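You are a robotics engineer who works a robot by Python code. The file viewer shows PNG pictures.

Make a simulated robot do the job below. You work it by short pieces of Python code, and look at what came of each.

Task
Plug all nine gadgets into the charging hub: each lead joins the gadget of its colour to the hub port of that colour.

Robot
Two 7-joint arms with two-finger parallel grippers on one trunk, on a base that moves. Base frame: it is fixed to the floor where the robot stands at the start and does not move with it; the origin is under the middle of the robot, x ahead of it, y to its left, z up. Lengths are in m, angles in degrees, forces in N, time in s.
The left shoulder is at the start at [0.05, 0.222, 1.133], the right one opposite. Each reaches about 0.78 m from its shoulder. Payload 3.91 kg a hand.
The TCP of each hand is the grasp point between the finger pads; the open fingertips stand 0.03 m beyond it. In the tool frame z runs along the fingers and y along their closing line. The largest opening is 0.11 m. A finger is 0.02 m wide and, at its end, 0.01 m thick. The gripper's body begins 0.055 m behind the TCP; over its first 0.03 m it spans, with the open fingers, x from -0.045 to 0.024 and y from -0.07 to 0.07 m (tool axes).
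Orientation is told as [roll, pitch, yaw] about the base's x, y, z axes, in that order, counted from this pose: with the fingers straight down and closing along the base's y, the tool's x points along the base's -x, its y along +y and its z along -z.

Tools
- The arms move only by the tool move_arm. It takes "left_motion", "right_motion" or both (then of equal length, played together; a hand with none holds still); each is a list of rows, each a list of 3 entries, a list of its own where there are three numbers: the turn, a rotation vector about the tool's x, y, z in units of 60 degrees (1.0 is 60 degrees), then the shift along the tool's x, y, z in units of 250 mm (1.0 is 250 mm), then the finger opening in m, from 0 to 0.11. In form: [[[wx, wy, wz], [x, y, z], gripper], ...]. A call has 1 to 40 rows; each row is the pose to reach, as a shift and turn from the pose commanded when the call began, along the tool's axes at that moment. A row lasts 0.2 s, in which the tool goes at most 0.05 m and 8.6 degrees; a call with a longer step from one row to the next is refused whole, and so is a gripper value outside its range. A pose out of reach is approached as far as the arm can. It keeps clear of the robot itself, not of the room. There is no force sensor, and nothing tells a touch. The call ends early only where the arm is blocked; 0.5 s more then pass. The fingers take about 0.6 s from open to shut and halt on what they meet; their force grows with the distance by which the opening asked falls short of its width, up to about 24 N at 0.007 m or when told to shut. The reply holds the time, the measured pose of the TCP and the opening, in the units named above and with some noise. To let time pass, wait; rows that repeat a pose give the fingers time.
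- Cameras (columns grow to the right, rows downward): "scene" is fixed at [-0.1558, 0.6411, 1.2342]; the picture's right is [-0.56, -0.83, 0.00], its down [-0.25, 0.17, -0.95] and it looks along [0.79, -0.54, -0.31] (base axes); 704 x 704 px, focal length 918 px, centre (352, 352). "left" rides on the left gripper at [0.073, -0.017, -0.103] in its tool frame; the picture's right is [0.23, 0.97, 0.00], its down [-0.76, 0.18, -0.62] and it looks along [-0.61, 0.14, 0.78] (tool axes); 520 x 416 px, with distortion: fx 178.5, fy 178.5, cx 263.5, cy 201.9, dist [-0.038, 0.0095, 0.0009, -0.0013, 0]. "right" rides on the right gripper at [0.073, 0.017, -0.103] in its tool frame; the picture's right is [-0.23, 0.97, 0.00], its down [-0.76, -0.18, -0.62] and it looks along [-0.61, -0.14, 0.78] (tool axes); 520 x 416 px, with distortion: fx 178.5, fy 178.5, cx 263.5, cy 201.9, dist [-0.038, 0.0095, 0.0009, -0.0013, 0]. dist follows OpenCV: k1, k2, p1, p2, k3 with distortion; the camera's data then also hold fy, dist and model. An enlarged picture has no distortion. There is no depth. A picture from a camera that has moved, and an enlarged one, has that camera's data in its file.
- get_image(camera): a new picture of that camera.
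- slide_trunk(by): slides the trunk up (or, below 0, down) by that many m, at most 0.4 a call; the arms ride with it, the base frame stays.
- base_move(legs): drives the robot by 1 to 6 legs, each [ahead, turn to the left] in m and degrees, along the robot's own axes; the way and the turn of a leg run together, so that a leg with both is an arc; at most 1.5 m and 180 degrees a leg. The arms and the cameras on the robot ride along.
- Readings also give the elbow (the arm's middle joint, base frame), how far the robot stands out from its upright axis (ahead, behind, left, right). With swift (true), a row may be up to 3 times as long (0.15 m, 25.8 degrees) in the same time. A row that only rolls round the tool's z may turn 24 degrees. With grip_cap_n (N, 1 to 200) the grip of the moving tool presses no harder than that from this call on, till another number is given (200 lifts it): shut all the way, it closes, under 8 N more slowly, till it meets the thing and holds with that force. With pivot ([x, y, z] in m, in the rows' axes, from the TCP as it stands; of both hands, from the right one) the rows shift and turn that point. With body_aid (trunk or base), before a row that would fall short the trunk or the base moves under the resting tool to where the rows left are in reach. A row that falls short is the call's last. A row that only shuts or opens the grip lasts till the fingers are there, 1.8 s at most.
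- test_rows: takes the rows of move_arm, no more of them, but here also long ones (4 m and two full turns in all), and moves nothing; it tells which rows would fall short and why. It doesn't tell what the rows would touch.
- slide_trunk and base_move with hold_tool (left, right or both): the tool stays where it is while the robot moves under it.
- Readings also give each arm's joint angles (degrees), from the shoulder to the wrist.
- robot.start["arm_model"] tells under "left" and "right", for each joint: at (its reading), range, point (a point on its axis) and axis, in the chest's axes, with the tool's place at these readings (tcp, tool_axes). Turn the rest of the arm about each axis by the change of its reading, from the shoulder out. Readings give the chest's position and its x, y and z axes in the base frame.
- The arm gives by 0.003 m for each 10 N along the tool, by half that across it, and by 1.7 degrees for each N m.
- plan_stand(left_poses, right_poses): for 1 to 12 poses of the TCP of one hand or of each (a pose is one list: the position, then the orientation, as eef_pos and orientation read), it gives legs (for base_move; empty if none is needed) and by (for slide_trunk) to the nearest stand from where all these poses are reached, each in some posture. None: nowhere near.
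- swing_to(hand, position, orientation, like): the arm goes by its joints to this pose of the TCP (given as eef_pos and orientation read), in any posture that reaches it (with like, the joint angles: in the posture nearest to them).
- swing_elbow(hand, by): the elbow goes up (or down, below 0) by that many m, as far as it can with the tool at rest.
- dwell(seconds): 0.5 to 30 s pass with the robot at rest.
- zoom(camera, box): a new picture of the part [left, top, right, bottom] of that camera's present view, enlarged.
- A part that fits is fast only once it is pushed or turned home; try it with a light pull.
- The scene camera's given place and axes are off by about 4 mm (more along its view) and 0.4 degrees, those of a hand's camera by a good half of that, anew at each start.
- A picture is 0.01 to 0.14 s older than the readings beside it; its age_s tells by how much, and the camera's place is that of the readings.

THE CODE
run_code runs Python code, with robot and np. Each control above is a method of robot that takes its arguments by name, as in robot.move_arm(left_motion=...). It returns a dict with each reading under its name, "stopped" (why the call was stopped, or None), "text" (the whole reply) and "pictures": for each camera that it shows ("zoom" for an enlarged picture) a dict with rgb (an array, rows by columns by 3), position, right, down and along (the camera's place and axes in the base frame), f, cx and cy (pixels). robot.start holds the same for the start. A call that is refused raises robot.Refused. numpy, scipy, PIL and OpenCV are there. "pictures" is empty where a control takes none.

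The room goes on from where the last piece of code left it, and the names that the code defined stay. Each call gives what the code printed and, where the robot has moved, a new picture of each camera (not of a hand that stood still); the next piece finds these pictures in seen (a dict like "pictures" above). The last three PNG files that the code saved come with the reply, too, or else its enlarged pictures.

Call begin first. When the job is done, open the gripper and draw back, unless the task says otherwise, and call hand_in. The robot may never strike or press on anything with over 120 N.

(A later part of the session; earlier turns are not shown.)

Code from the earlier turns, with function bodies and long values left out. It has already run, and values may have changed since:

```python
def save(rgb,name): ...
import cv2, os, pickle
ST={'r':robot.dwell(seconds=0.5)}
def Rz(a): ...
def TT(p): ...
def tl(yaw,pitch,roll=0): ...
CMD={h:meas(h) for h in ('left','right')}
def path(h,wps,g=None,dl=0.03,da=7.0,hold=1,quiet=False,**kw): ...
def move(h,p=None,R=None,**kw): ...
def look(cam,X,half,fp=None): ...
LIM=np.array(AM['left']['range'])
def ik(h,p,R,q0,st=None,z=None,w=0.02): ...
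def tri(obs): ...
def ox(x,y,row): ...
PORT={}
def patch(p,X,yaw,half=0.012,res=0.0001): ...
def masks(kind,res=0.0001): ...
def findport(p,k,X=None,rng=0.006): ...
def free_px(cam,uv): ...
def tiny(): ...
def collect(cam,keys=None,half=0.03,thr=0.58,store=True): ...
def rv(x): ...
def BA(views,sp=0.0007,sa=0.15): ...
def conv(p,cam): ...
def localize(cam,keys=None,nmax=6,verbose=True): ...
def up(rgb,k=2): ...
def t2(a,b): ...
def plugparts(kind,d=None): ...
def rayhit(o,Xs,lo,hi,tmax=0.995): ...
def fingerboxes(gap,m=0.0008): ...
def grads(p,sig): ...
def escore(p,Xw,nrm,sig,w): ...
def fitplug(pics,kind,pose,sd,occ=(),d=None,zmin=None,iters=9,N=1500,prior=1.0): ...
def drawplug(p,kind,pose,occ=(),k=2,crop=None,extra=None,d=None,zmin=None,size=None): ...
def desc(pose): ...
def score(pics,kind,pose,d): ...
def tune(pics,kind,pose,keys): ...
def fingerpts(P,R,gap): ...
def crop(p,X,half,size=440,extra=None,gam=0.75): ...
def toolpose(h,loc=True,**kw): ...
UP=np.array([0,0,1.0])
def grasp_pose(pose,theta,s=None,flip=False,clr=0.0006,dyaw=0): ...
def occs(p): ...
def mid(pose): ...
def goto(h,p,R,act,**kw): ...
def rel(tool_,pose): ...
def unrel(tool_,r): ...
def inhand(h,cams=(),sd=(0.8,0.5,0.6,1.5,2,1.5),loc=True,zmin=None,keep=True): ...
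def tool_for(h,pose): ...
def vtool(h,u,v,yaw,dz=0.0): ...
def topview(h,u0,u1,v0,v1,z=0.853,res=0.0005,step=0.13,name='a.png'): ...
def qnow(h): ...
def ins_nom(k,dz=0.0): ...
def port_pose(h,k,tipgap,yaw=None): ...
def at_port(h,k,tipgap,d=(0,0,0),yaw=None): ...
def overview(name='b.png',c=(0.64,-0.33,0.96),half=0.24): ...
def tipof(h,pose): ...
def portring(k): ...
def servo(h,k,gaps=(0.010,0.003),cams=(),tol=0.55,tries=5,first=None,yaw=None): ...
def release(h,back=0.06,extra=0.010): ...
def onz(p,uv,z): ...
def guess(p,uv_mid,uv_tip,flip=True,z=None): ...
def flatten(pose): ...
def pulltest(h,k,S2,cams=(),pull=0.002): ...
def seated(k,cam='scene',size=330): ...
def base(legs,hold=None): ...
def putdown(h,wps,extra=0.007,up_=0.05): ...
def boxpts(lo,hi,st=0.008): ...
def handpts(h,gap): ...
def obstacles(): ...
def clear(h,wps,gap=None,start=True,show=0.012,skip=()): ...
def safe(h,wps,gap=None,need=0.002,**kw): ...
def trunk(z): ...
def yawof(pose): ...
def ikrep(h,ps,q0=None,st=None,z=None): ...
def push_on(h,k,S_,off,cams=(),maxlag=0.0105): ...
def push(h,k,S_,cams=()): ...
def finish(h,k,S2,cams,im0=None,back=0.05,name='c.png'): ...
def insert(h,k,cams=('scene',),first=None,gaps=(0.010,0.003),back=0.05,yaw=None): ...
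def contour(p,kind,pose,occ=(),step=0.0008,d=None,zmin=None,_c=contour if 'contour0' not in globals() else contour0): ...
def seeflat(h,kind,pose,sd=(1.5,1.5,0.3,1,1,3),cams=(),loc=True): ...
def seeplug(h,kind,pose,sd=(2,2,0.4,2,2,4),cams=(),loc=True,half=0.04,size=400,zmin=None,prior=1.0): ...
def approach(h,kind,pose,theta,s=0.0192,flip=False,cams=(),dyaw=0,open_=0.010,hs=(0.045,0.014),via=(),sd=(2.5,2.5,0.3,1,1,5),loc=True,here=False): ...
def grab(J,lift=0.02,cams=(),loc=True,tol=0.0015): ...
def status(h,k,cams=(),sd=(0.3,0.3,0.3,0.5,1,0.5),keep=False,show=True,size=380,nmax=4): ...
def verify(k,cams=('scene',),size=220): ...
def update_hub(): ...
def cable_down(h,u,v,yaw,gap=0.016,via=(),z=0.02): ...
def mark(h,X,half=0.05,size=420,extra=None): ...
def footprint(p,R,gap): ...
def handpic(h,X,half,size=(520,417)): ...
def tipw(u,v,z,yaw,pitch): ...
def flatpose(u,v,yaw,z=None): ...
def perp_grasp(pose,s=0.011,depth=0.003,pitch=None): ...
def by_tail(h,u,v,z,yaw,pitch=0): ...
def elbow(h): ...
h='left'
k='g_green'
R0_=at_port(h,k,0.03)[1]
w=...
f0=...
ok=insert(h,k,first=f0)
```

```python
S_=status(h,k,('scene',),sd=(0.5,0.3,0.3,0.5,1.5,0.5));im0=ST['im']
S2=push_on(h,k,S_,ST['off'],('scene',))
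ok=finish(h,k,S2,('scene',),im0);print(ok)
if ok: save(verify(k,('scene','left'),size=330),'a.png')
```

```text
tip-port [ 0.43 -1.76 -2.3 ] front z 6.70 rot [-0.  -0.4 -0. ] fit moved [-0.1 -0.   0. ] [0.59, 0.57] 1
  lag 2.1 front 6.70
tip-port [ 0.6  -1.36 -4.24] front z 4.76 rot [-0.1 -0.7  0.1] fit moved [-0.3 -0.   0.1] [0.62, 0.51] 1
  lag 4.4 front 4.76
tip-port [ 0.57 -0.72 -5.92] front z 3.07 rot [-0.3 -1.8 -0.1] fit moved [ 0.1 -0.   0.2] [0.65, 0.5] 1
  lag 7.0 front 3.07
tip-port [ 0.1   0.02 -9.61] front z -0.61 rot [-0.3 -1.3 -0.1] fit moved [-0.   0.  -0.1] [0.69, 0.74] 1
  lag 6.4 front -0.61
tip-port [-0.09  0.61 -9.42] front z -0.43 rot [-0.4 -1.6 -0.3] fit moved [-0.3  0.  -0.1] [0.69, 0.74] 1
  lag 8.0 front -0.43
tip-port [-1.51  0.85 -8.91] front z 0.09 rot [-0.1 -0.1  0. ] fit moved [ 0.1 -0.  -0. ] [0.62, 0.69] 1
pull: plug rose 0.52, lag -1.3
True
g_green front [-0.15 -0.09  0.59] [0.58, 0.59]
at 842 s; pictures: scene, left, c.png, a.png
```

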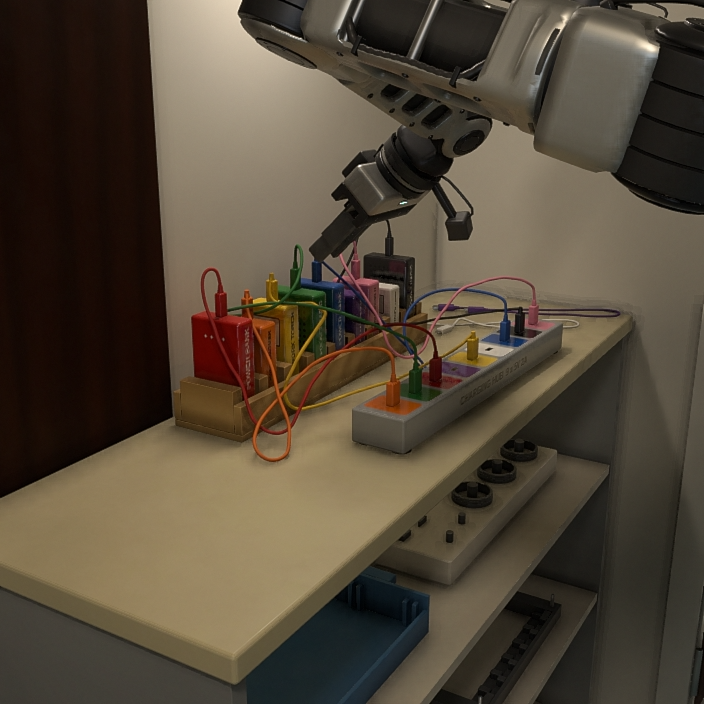

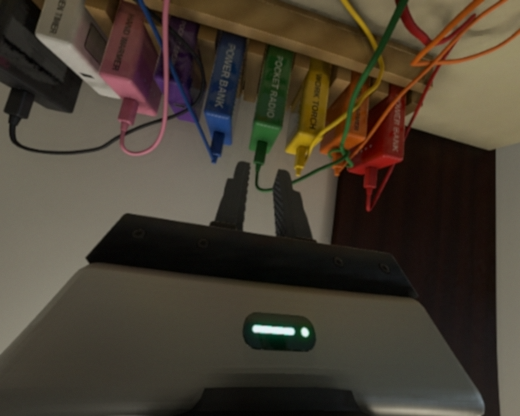

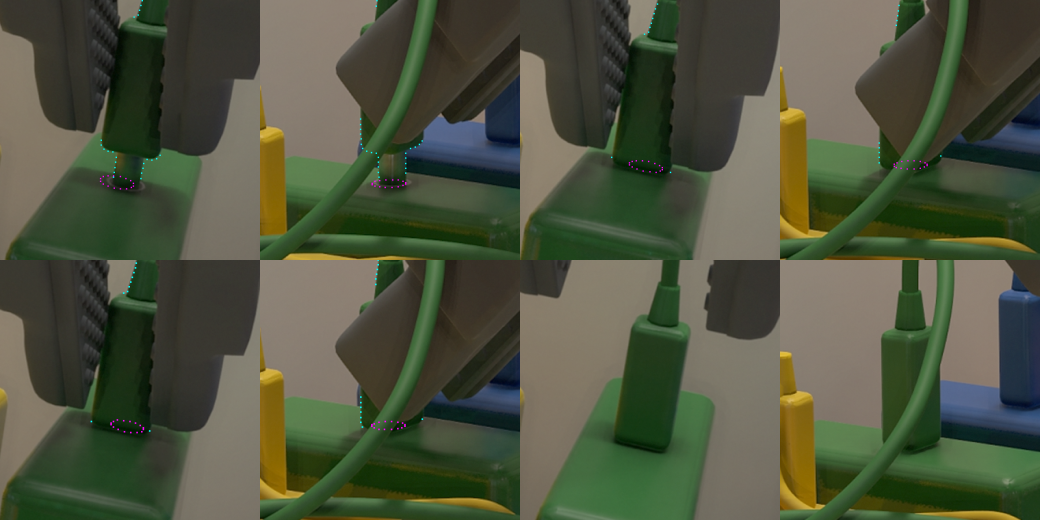

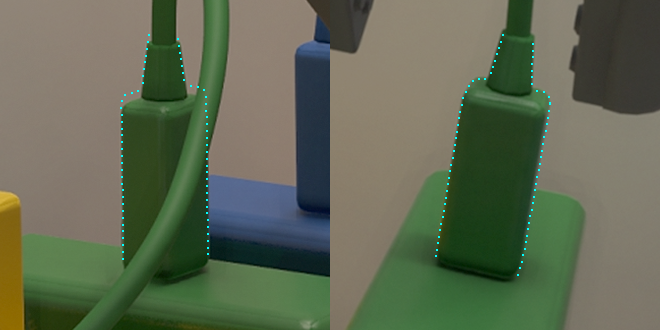

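```python
im=verify(k,('scene',),size=330)
w=[(np.array([0.62,-0.19,1.10]),tl(0,-40)),(np.array([0.55,0.0,1.22]),tl(-5,-35)),(np.array([0.52,0.10,1.30]),tl(-10,-35))]
if safe(h,w): path(h,w,dl=0.035);print(elbow(h))
save(np.hstack([im,verify(k,('scene',),size=330)]),'a.png')
```

```text
g_green front [-0.18 -0.09 -0.51] [0.64]
clearance min 41.5 mm {}
left at [0.5226 0.1018 1.3001] err mm [2.6 1.8 0.1] deg [-0.08  0.01 -0.06] gap 0.022 q [143.1, 75.0, -85.6, 123.2, 104.6, -107.8, 54.4]
[0.364  0.3431 1.2794]
g_green front [-0.18 -0.07 -0.52] [0.63]
at 845 s; pictures: scene, left, a.png
```

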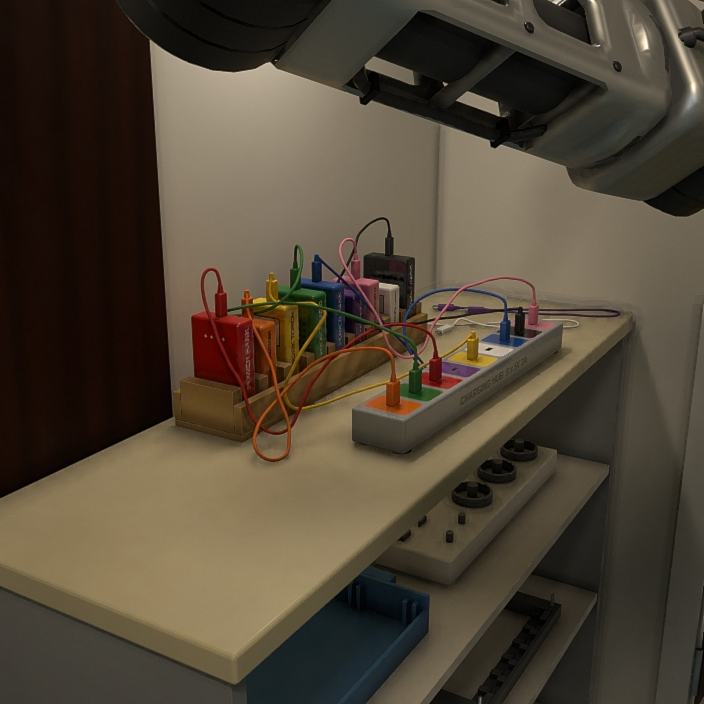

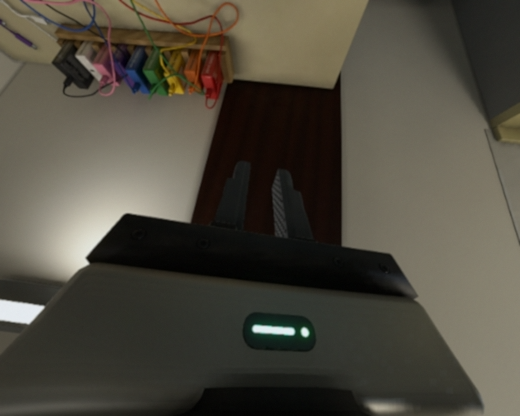

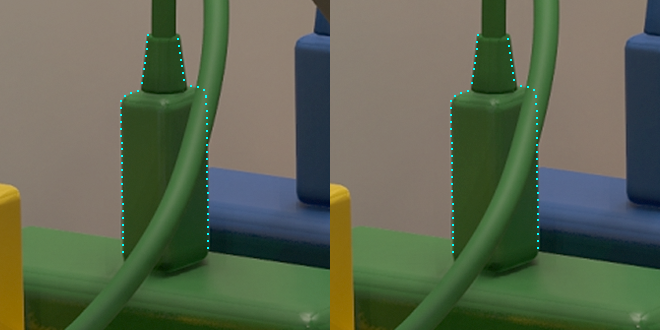

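```python
h='right'
base([[0,23]],hold='right');print(elbow(h))
w=[(np.array([0.66,-0.57,1.08]),tl(0,0))]
if safe(h,w):
    path(h,w,g=0.022,dl=0.03,hold=2);print(elbow(h))
    localize(h);topview(h,0.46,0.80,-0.76,-0.42,name='b.png')
```

```text
stand [ 0.1246 -0.1128  7.9   ] [0.356, 0.293, 0.567, 0.581] q [145.4, 74.8, -88.4, 123.3, 104.7, -107.2, 54.8] [114.5, 89.5, -80.5, 123.1, 99.2, -107.0, 42.0]
held tool moved {'right': array([0.3, 0.7, 0.4])}
[ 0.2656 -0.6189  1.2133]
clearance min 89.1 mm {}
right at [ 0.6622 -0.5699  1.0774] err mm [ 2.2  0.1 -2.6] deg [ 0.1 -0.2 -0.1] gap 0.0219 q [98.4, 66.7, -89.0, 63.4, 89.1, -99.0, 4.4]
[ 0.3771 -0.5728  1.2256]
loc right [0.4 0.5 0.6] [ 0.03 -0.02 -0.01] {'g_white': 0.0}
at 852 s; pictures: scene, right, left, b.png
```

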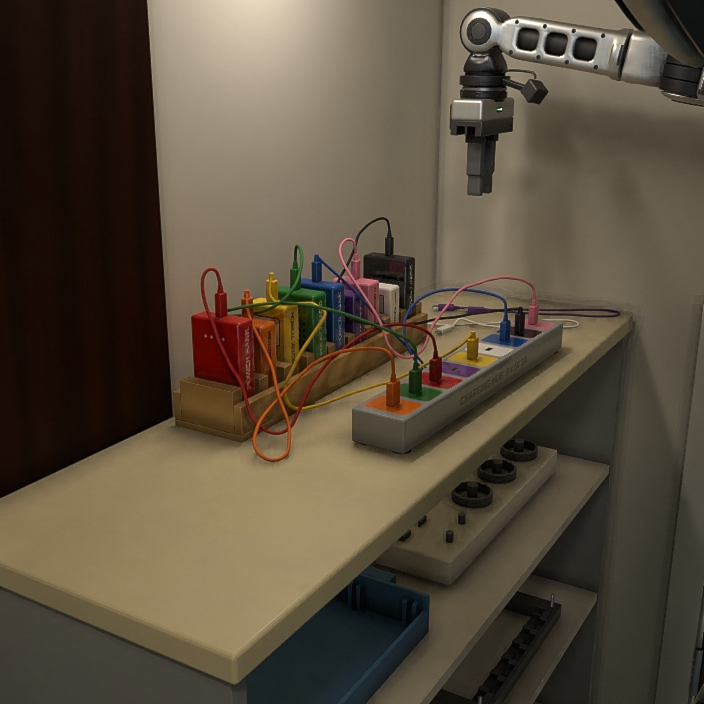

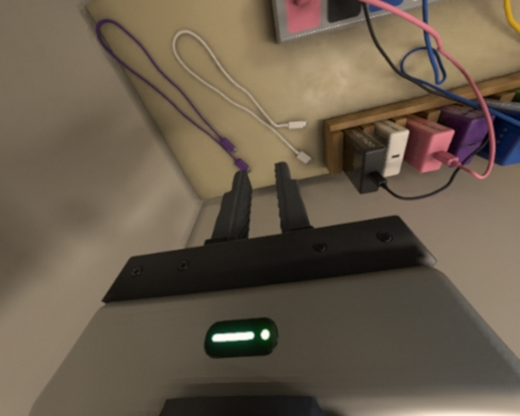

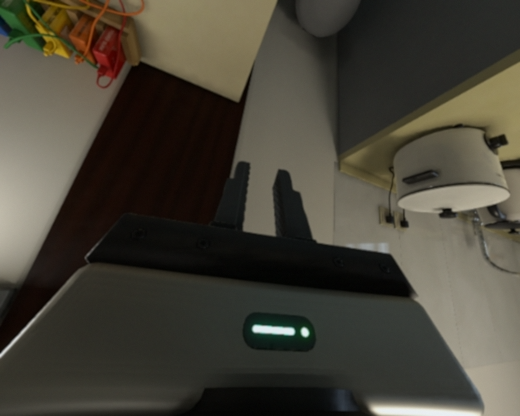

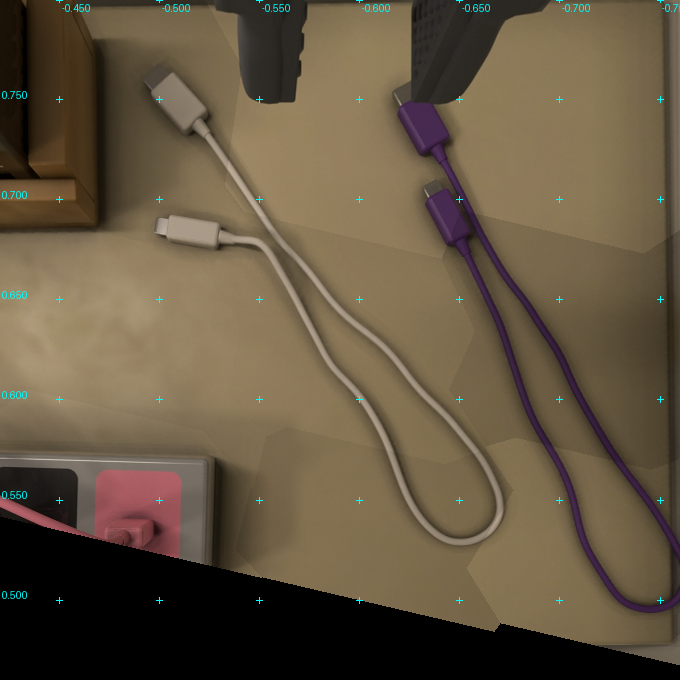

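```python
ims=[]
WS,act=seeplug(h,'C',flatpose(0.683,-0.517,82),(3,3,0.3,1,1,6),loc=False,size=300);ims.append(ST['im'])
WA,act=seeplug(h,'A',flatpose(0.748,-0.511,37),(3,3,0.3,1,1,6),loc=False,size=300);ims.append(ST['im'])
PS,act=seeplug(h,'C',flatpose(0.692,-0.644,28),(3,3,0.3,1,1,6),loc=False,size=300);ims.append(ST['im'])
PA,act=seeplug(h,'A',flatpose(0.737,-0.632,28),(3,3,0.3,1,1,6),loc=False,size=300);ims.append(ST['im'])
save(np.hstack(ims),'a.png');WS,WA,PS,PA=[flatten(x) for x in (WS,WA,PS,PA)]
w=[(np.array([0.68,-0.50,1.14]),tl(0,-5)),(np.array([0.71,-0.345,1.12]),tl(0,-15))]
if safe(h,w):
    path(h,w,dl=0.03,hold=2);localize(h)
    save(handpic(h,[0.71,-0.345,0.95],0.12,(900,720)),'b.png')
```

```text
plug C mid [ 0.6837 -0.5175  0.8538] yaw 80.1 pitch 0.3 roll -0.1 [0.48]
plug A mid [ 0.7479 -0.5098  0.8537] yaw 41.6 pitch 0.6 roll -0.3 [0.38]
plug C mid [ 0.6912 -0.6435  0.8538] yaw 27.5 pitch 0.4 roll 0.4 [0.34]
plug A mid [ 0.7375 -0.6311  0.8538] yaw 28.8 pitch 0.3 roll -0.0 [0.36]
clearance min 66.0 mm {}
right at [ 0.7087 -0.3478  1.1196] err mm [-1.3 -2.8 -0.4] deg [-0.   0.1  0.1] gap 0.0219 q [102.2, 50.6, -89.2, 82.9, 87.0, -89.7, 39.7]
loc right [-0.6  0.1 -0.3] [ 0.01  0.02 -0.  ] {'g_white': 0.0}
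at 855 s; pictures: scene, right, a.png, b.png
```

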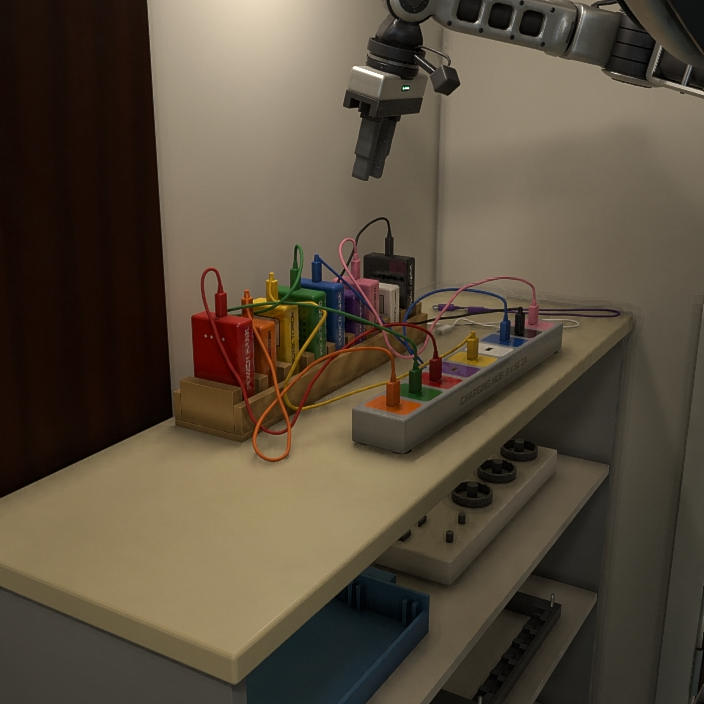

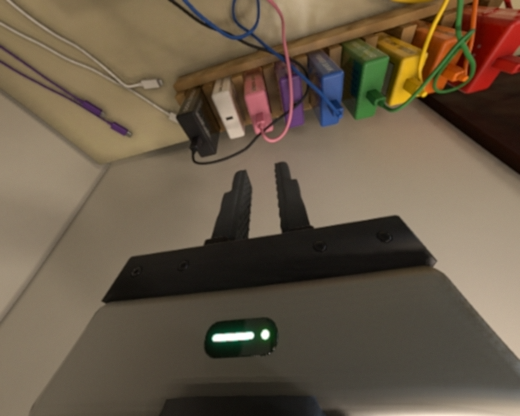

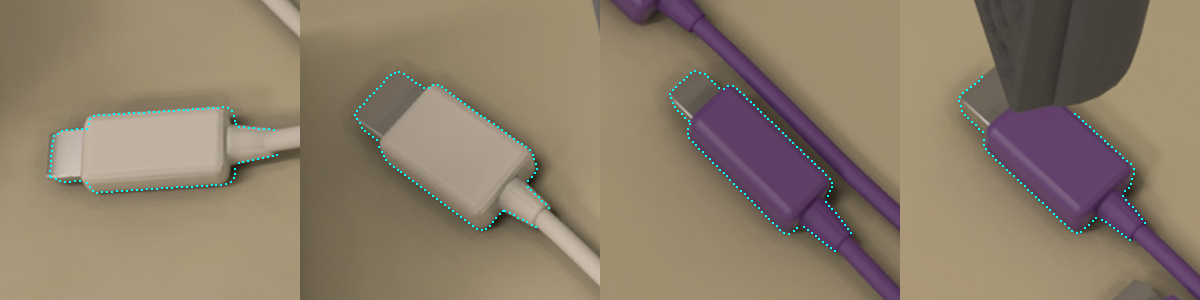

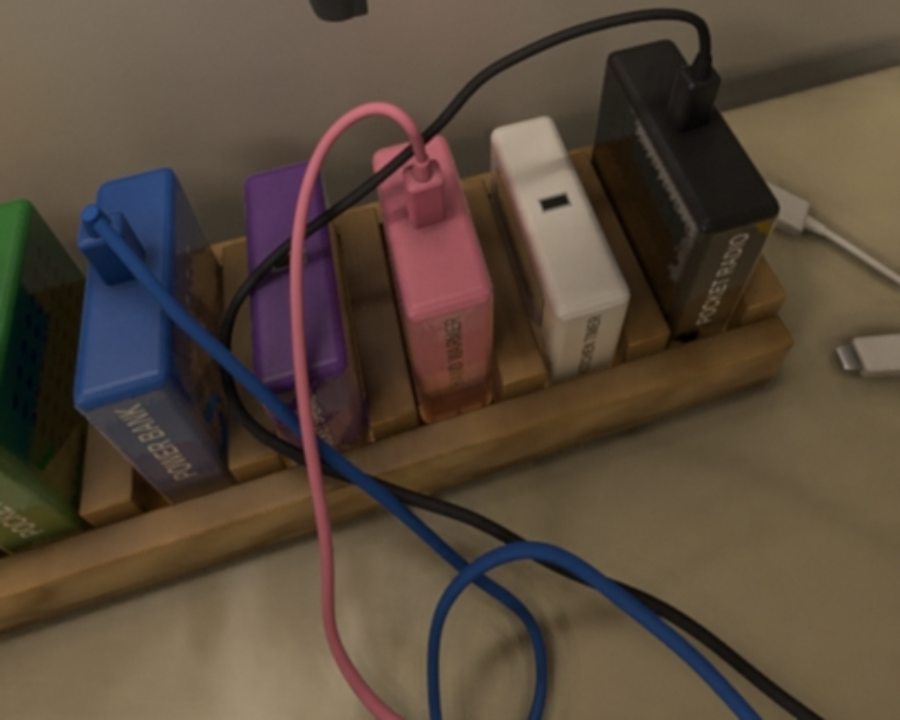

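```python
via=[(np.array([0.66,-0.50,1.13]),tl(-20,0)),(np.array([0.66,-0.54,1.05]),tl(-60,10)),(np.array([0.68,-0.54,0.98]),tl(-95,30))]
for th,dy in ((45,0),(45,-10),(42,0),(42,-10)):
    pg,Rg=grasp_pose(WS,th,0.0192,dyaw=dy);print('WS',th,dy,safe(h,via+[(pg+UP*0.045,Rg),(pg,Rg)],0.022),ik(h,pg,Rg,qnow(h)))
pg,Rg=grasp_pose(WA,45,0.0192);print('WA',safe(h,via+[(pg+UP*0.045,Rg),(pg,Rg)],0.026),ik(h,pg,Rg,qnow(h)))
print(LIM)
```

```text
right hand would fall short: row 5 (row 5: the arm is stretched; short by 0.019 m and 0.0 degrees; the last pose is in reach with the trunk moved by -0.05 m; with body_aid the robot looks for a place from which the rows are in reach)
clearance min 32.2 mm {}
WS 45 0 False (array([ 62.,  46., -61.,   8., 120., -91.,  61.]), 8.0, array([ 0.43 , -0.498,  1.108]))
clearance min 35.4 mm {}
WS 45 -10 True (array([ 57.,  57., -70.,  30., 135., -78.,  74.]), 0.0, array([ 0.389, -0.542,  1.11 ]))
clearance min 36.8 mm {}
WS 42 0 True (array([ 63.,  45., -63.,   8., 118., -90.,  62.]), 3.9, array([ 0.433, -0.495,  1.111]))
clearance min 34.7 mm {}
WS 42 -10 True (array([ 59.,  59., -75.,  34., 135., -75.,  77.]), 0.0, array([ 0.385, -0.548,  1.118]))
clearance min 15.7 mm {}
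WA True (array([ 60.,  63., -82.,  50., 141., -45., 102.]), 0.0, array([ 0.372, -0.561,  1.127]))
[[ -66.  170.]
 [ -23.  147.]
 [-147.  147.]
 [   2.  144.]
 [-164.  164.]
 [-115.  115.]
 [-172.  172.]]
at 855 s; pictures: scene
```

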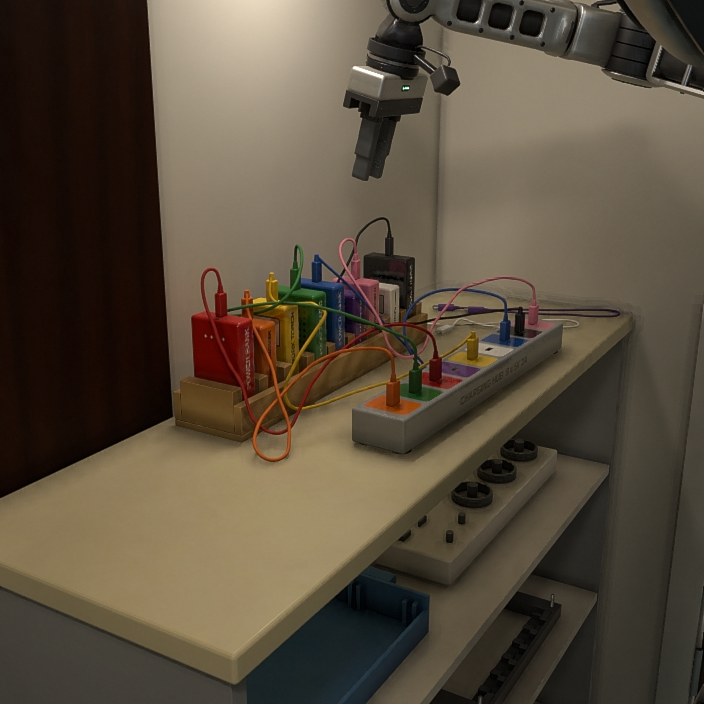

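```python
path(h,via[:2],dl=0.03);print(elbow(h))
if ST['ok']:
    J=approach(h,'C',WS,45,dyaw=-11,via=via[2:],open_=0.011);print(ST['sc'],elbow(h))
```

```text
right at [ 0.6589 -0.5392  1.0476] err mm [-1.1  0.8 -2.4] deg [ 0.12  0.18 -0.38] gap 0.0219 q [93.2, 64.3, -88.6, 60.1, 98.2, -98.9, 64.9]
[ 0.3875 -0.5662  1.2144]
right at [ 0.6771 -0.537   0.9224] err mm [-0.5 -0.2 -1.3] deg [-0.14  0.2  -0.08] gap 0.0219 q [64.1, 65.5, -80.3, 44.0, 139.7, -73.9, 81.7]
plug C mid [ 0.6841 -0.5185  0.8538] yaw 80.3 pitch 0.3 roll 0.2 [0.56]
plug C mid [ 0.6842 -0.5187  0.8538] yaw 80.3 pitch 0.1 roll -0.0 [0.58]
to go mm [  0.4  -0.4 -14.6]
0.58 [ 0.3791 -0.5598  1.1236]
at 861 s; pictures: scene, right, a.png
```

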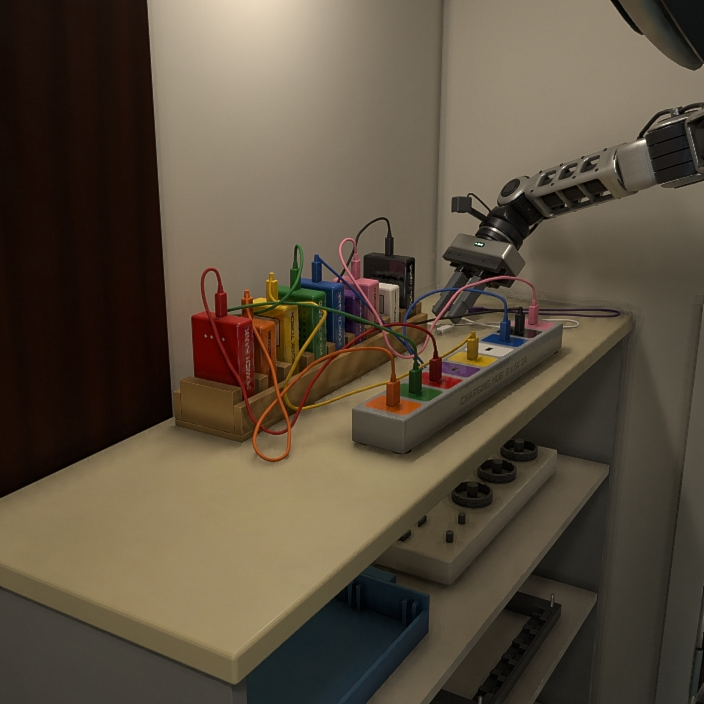

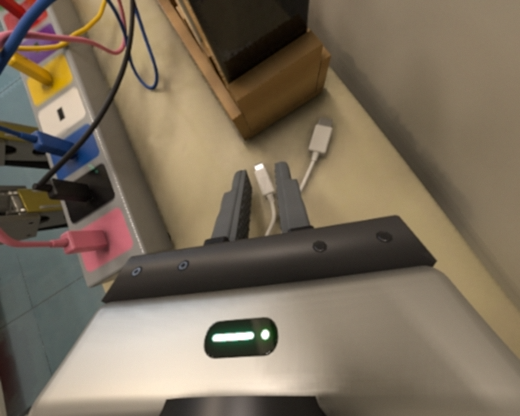

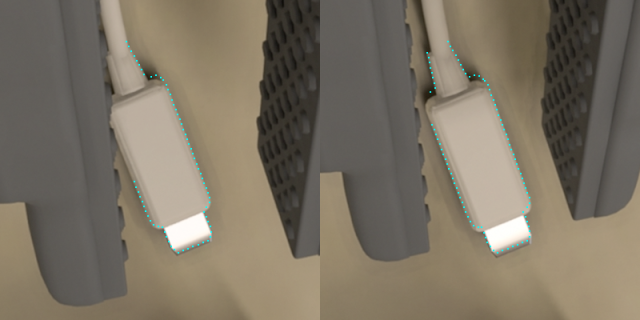

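```python
ok=grab(J,0.03);print(ok)
k='g_white'
w=[(np.array([0.675,-0.54,0.99]),tl(-95,30)),(np.array([0.66,-0.54,1.06]),tl(-55,5)),(np.array([0.65,-0.48,1.09]),tl(-15,-20)),at_port(h,k,0.075,(-0.07,0,0)),at_port(h,k,0.035,(-0.035,0,0)),at_port(h,k,0.03)]
print(safe(h,w+[at_port(h,k,-0.010)],need=-0.001))
pe,Re=at_port(h,k,-0.0067)
for g_ in (0.016,0.018,0.022): print(g_,clear(h,[(pe,Re),(pe-Re[:,2]*0.05,Re)],g_,start=False,skip=('white',)))
```

```text
plug C mid [ 0.6845 -0.519   0.8538] yaw 80.3 pitch 0.1 roll -0.2 [0.51]
  at grasp: along 0.2 side 0.0 z -0.4
gap 0.0111
plug C mid [ 0.6852 -0.518   0.8841] yaw 69.5 pitch 0.1 roll 0.3 [0.44]
in hand: front [ 6.98  0.28 42.78] change [ 1.44 -0.12  1.44] axis [ 0.705 -0.008  0.709] turn [ 0.5 -0.  -0.2]
finger corner behind front: 6.9 mm
True
clearance min 3.5 mm {('finger', 'white'): (3.5, 0.99)}
True
clearance min 8.4 mm {('finger', 'black'): (8.4, 0.0)}
0.016 0.00835869400799884
clearance min 7.4 mm {('finger', 'black'): (7.4, 0.0)}
0.018 0.007358733292954752
clearance min 5.4 mm {('finger', 'pink'): (10.3, 0.0), ('finger', 'black'): (5.4, 0.0)}
0.022 0.005358811862866684
at 865 s; pictures: scene, right, a.png
```

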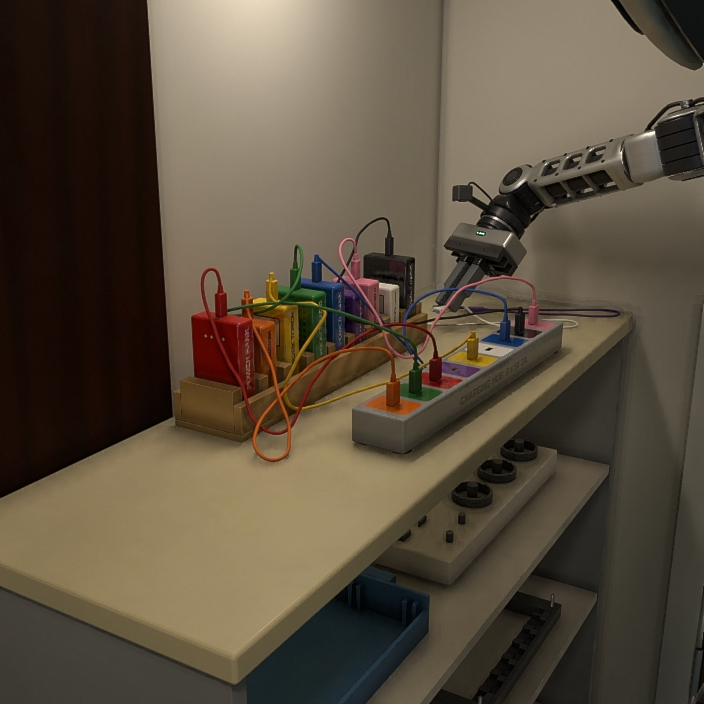

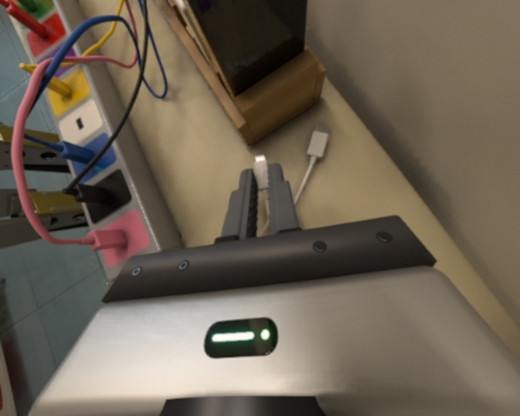

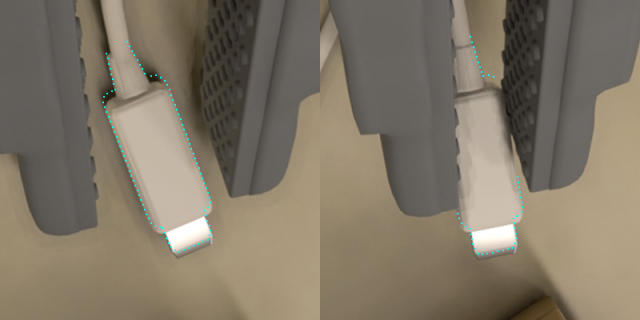

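```python
path(h,w[:4],dl=0.025,hold=2);print(elbow(h))
f0=inhand(h,('scene',),sd=(1.2,0.4,1.2,1.5,2.5,1.5));overview(c=(0.67,-0.45,0.96),half=0.18)
```

```text
right at [ 0.6371 -0.3925  1.0597] err mm [ 0.1 -0.3  0.2] deg [0.04 0.27 0.12] gap 0.0111 q [84.8, 81.7, -86.1, 125.6, 51.3, -62.6, 60.2]
[ 0.3065 -0.6073  1.1972]
plug C mid [ 0.6608 -0.3908  1.0366] yaw 130.4 pitch 88.7 roll -48.8 [0.52, 0.49]
in hand: front [ 7.98  0.39 43.27] change [1.01 0.11 0.49] axis [0.715 0.009 0.699] turn [0.5 0.7 1.9]
at 870 s; pictures: scene, right, a.png, b.png
```

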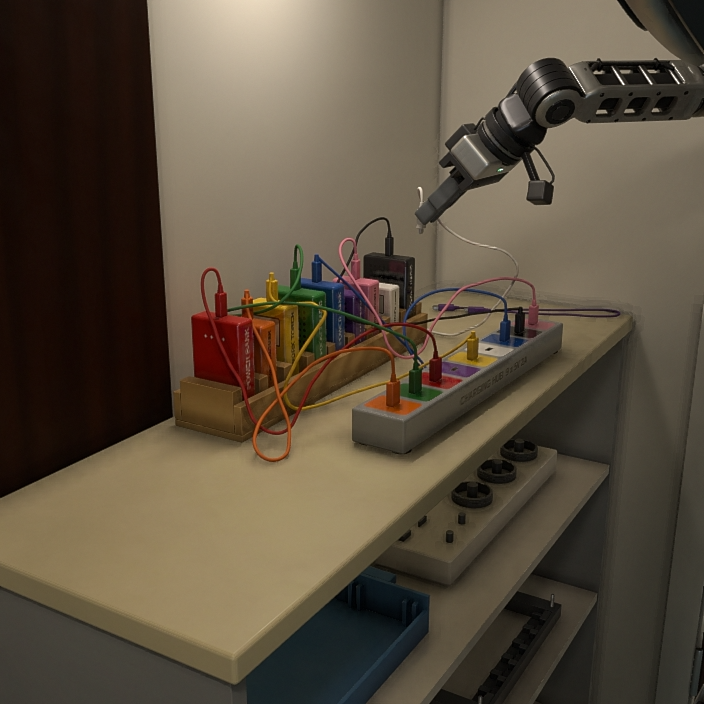

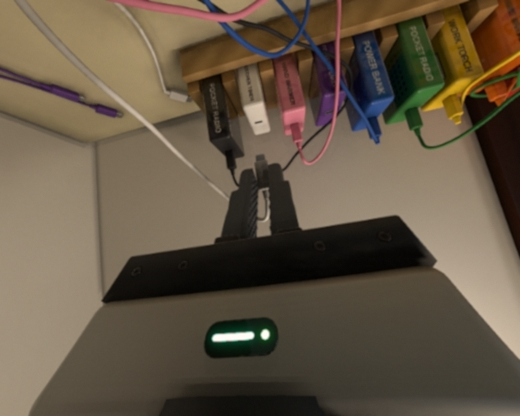

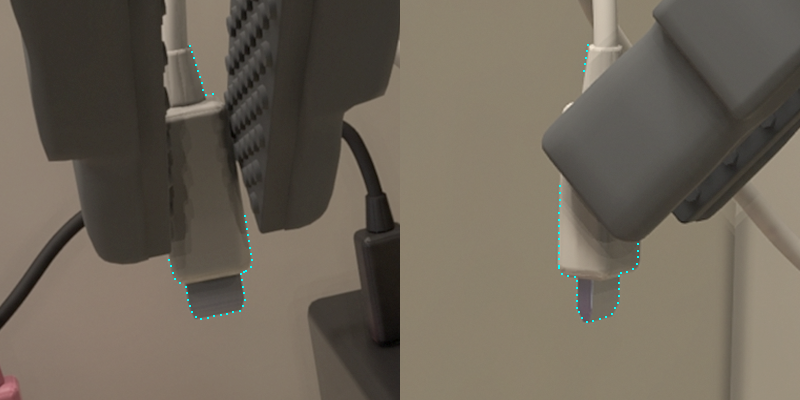

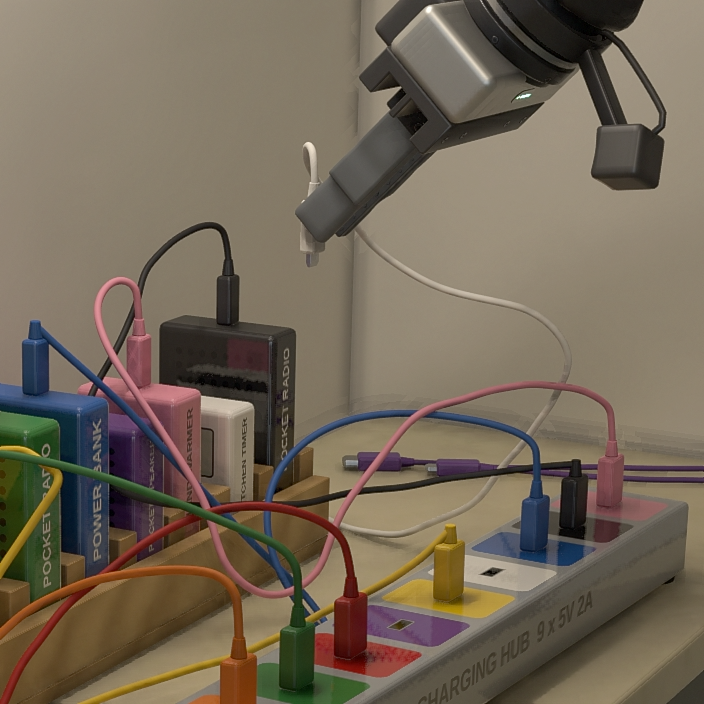

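```python
w=[at_port(h,k,0.045,(-0.03,0.002,0)),at_port(h,k,0.03,(0,0.001,0))]
if safe(h,w):
    path(h,w,dl=0.012,hold=2)
    f0=inhand(h,('scene',),sd=(0.8,0.4,0.8,1.5,2,1.5))
    a=handpic(h,PORT[k]+UP*0.02,0.05,(520,417));b=cv2.resize(look('scene',PORT[k]+UP*0.02,0.06)['rgb'],(417,417));save(np.hstack([a,b]),'b.png')
```

```text
clearance min 26.0 mm {}
right at [ 0.7082 -0.3912  1.0149] err mm [ 1.3  0.2 -0.3] deg [-0.09  0.01 -0.  ] gap 0.0111 q [81.4, 70.8, -91.4, 108.1, 45.9, -52.1, 58.4]
plug C mid [ 0.7323 -0.3891  0.9913] yaw -24.1 pitch 89.7 roll 156.3 [0.33, 0.5]
in hand: front [ 8.4   0.44 42.4 ] change [ 0.42  0.06 -0.86] axis [0.711 0.008 0.703] turn [ 1.  -0.3  0.8]
at 873 s; pictures: scene, right, a.png, b.png
```

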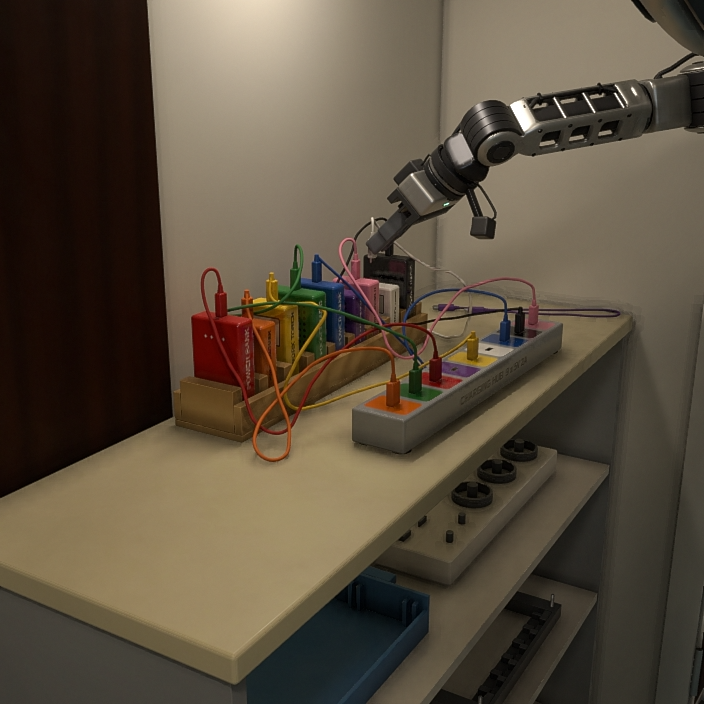

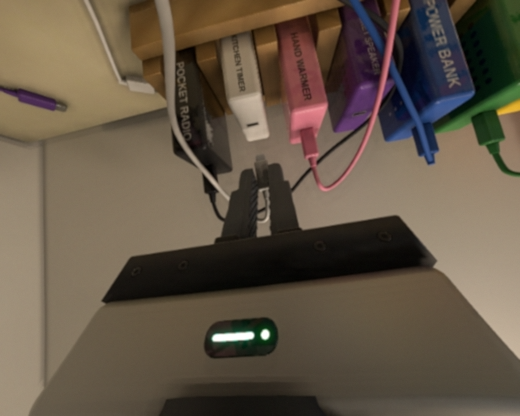

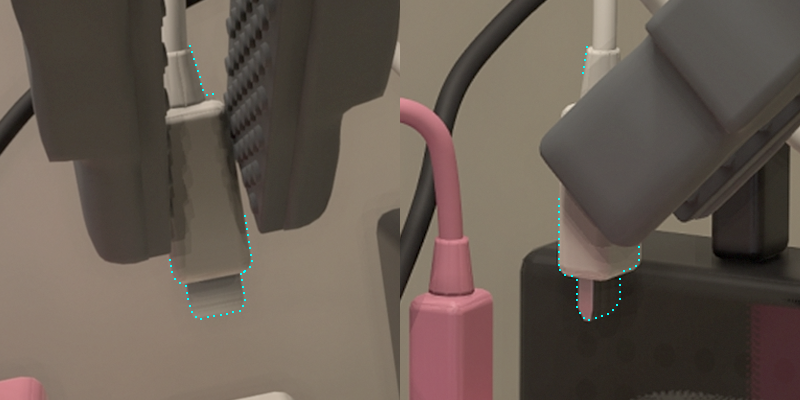

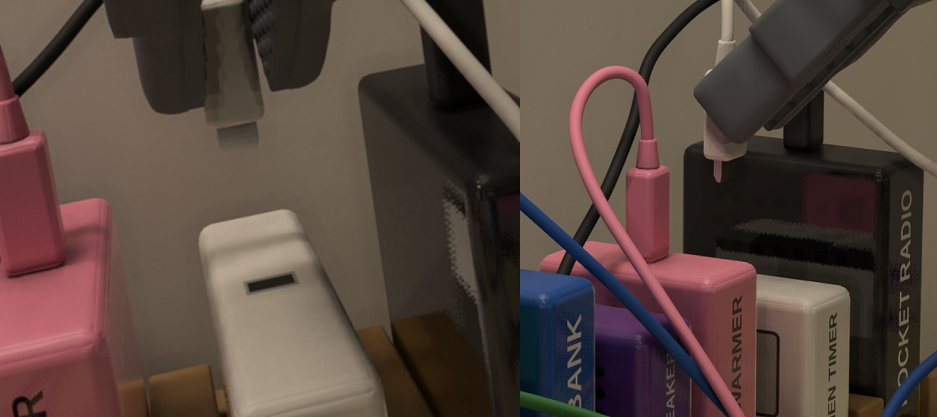

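```python
S_=servo(h,k,(0.012,0.003),('scene',),first=f0)
```

```text
tip-port [-0.54 -0.12 12.89] front z 19.59 rot [ 0.2  0.  -0.1] fit moved [-0.4  0.1 -0.1] [0.38, 0.59] 1
tip-port [ 0.27 -1.2   2.79] front z 9.49 rot [ 0.3 -0.1 -0.1] fit moved [0.5 0.3 0. ] [0.7] 0
tip-port [0.33 0.79 3.02] front z 9.72 rot [ 0.2 -0.2 -0.1] fit moved [0.3 0.1 0.5] [0.71] 0
tip-port [0.25 0.88 2.89] front z 9.59 rot [ 0.1 -0.2 -0. ] fit moved [0.3 0.1 0.5] [0.71] 0
tip-port [-0.01 -0.55  2.75] front z 9.45 rot [ 0.1 -0.2 -0.1] fit moved [ 0.7  0.5 -1.1] [0.7] 0
at 877 s; pictures: scene, right, a.png
```

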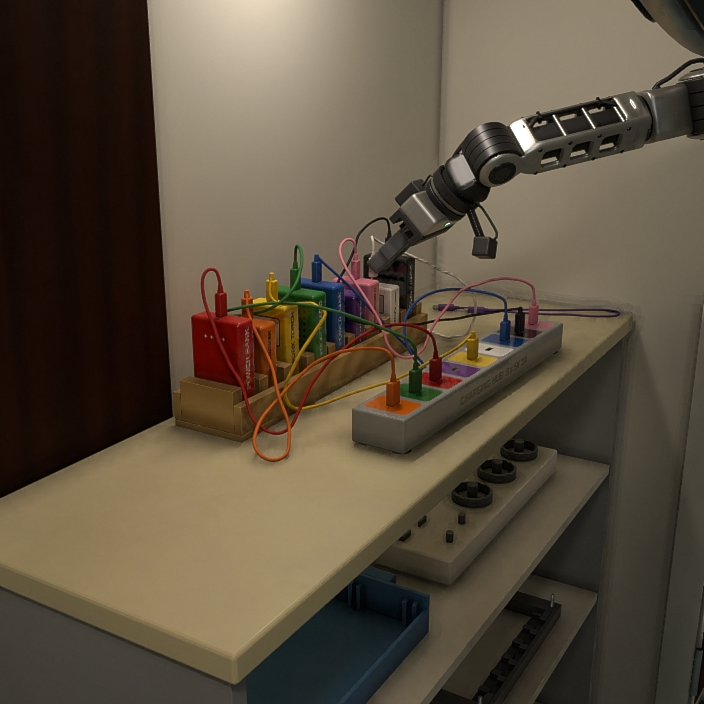

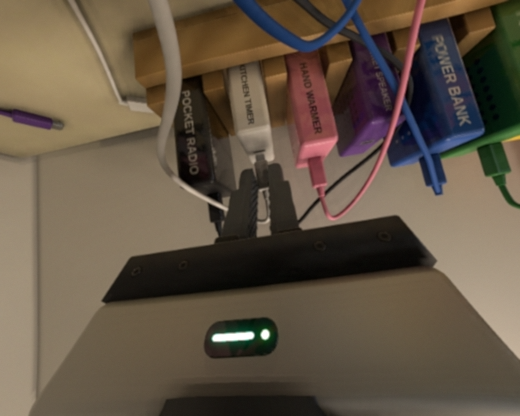

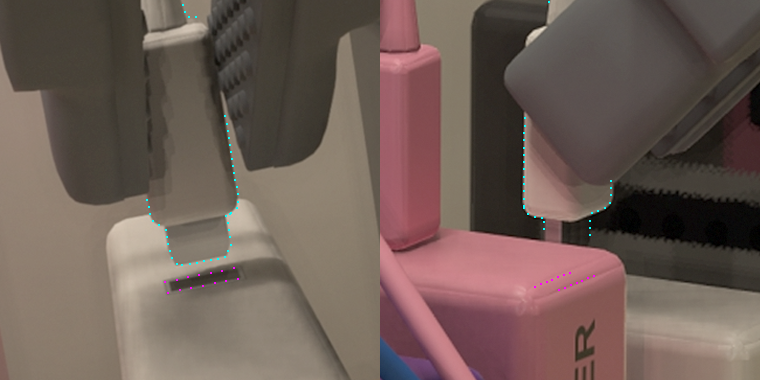

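```python
im0=ST['im'];S2=push(h,k,S_,('scene',))
```

```text
tip-port [-0.06  0.01 -1.35] front z 5.35 rot [ 0.3 -0.7 -0.1] fit moved [-0.1  0.  -0.6] [0.76] 0
  lag 2.9 front 5.35
tip-port [-0.06  0.02 -2.77] front z 3.92 rot [ 0.3 -0.8 -0. ] fit moved [-0.   0.  -0.6] [0.76] 0
  lag 5.9 front 3.92
tip-port [ 0.07  0.05 -4.97] front z 1.73 rot [ 0.2 -1.1 -0. ] fit moved [0.1 0.  0. ] [0.79] 0
  lag 6.6 front 1.73
tip-port [ 0.17  0.03 -6.77] front z -0.07 rot [ 0.3 -1.6  0. ] fit moved [0.1 0.  0. ] [0.82] 0
  lag 7.3 front -0.07
at 882 s; pictures: scene, right, a.png
```

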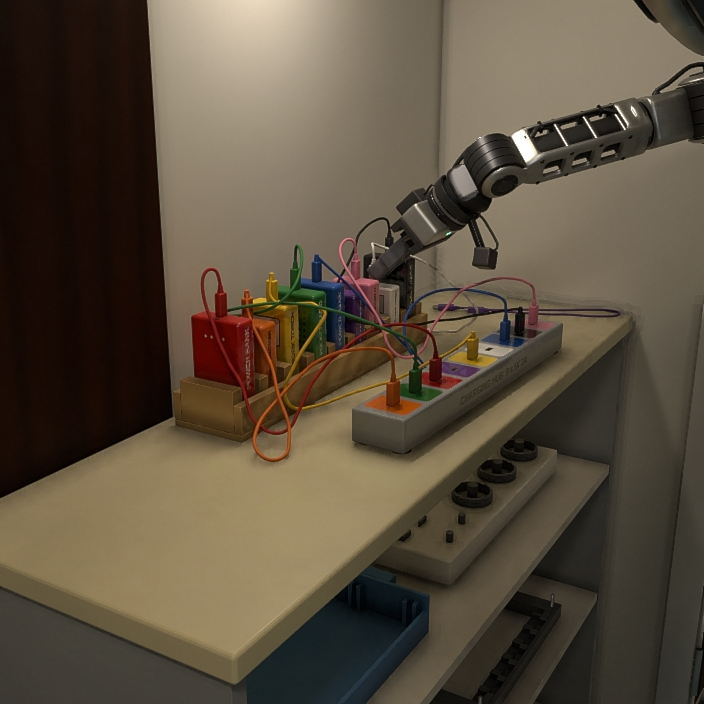

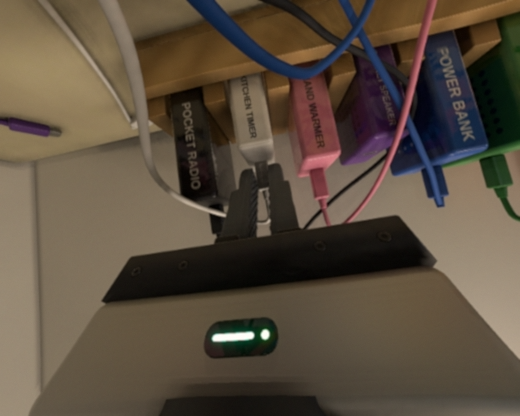

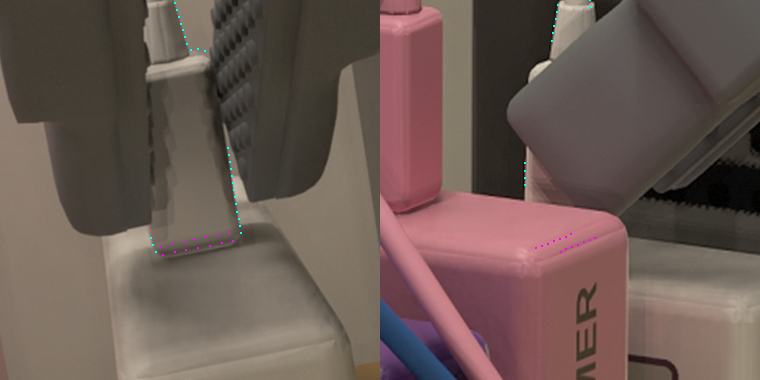

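```python
move(h,CMD[h][0]-UP*0.0015,dl=0.0015,hold=2,quiet=True);S2=status(h,k,('scene',),sd=(0.5,0.3,0.3,0.5,1.5,0.5));print('lag',(S2[1][0]-CMD[h][0]-ST['off'])[2]*1000)
ok=finish(h,k,S2,('scene',),im0,back=0.06);print(ok)
if ok: save(verify(k,('scene',),size=330),'a.png')
```

```text
tip-port [ 0.19  0.08 -6.41] front z 0.28 rot [ 0.1 -1.7 -0.1] fit moved [ 0.1  0.1 -0.5] [0.82] 0
lag 9.092431835007964
NOT HOME
False
at 883 s; pictures: scene, a.png
```

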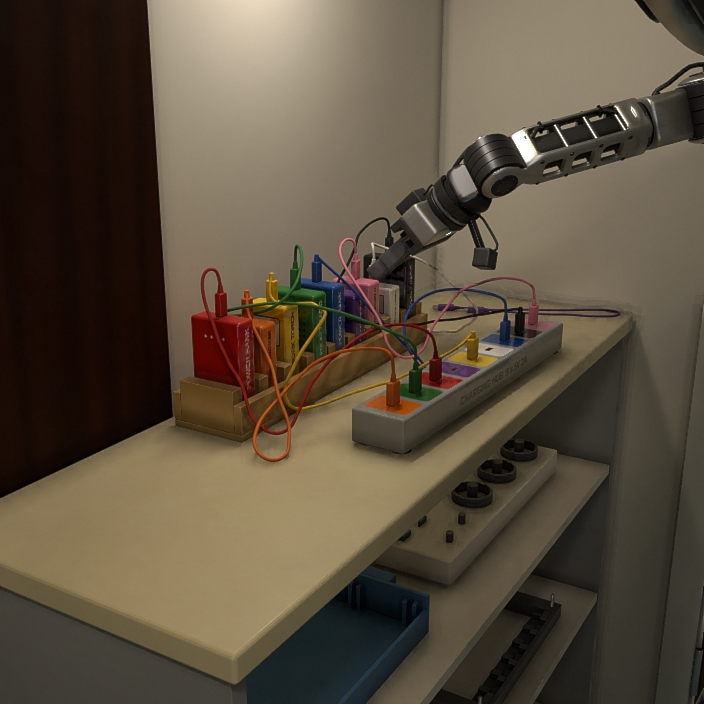

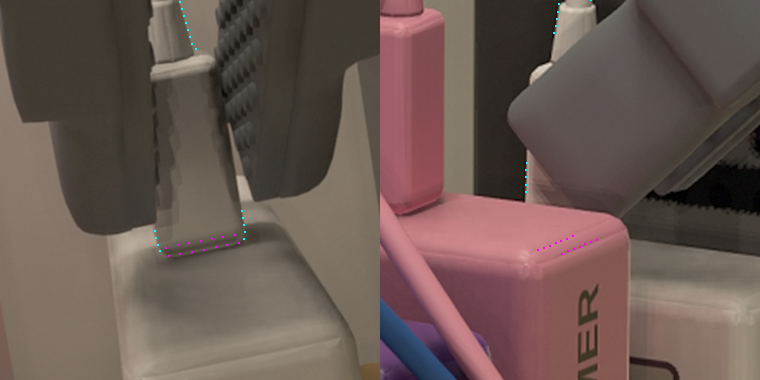

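```python
S2b=((S2[0][0]-UP*0.0003,S2[0][1]),S2[1])
ok=finish(h,k,S2b,('scene',),im0,back=0.06);print(ok)
if ok: save(np.hstack([verify(k,('scene',),size=330),handpic(h,PORT[k]+UP*0.012,0.03,(412,330))]),'a.png')
```

```text
tip-port [-0.94 -0.68 -4.08] front z 2.62 rot [ 0.2 -0.8 -0. ] fit moved [-1.  -0.7  0.1] [0.69] 0
pull: plug rose 2.64, lag 0.4
True
g_white front [ 0.35  0.24 -0.11] [0.79]
at 890 s; pictures: scene, right, c.png, a.png
```

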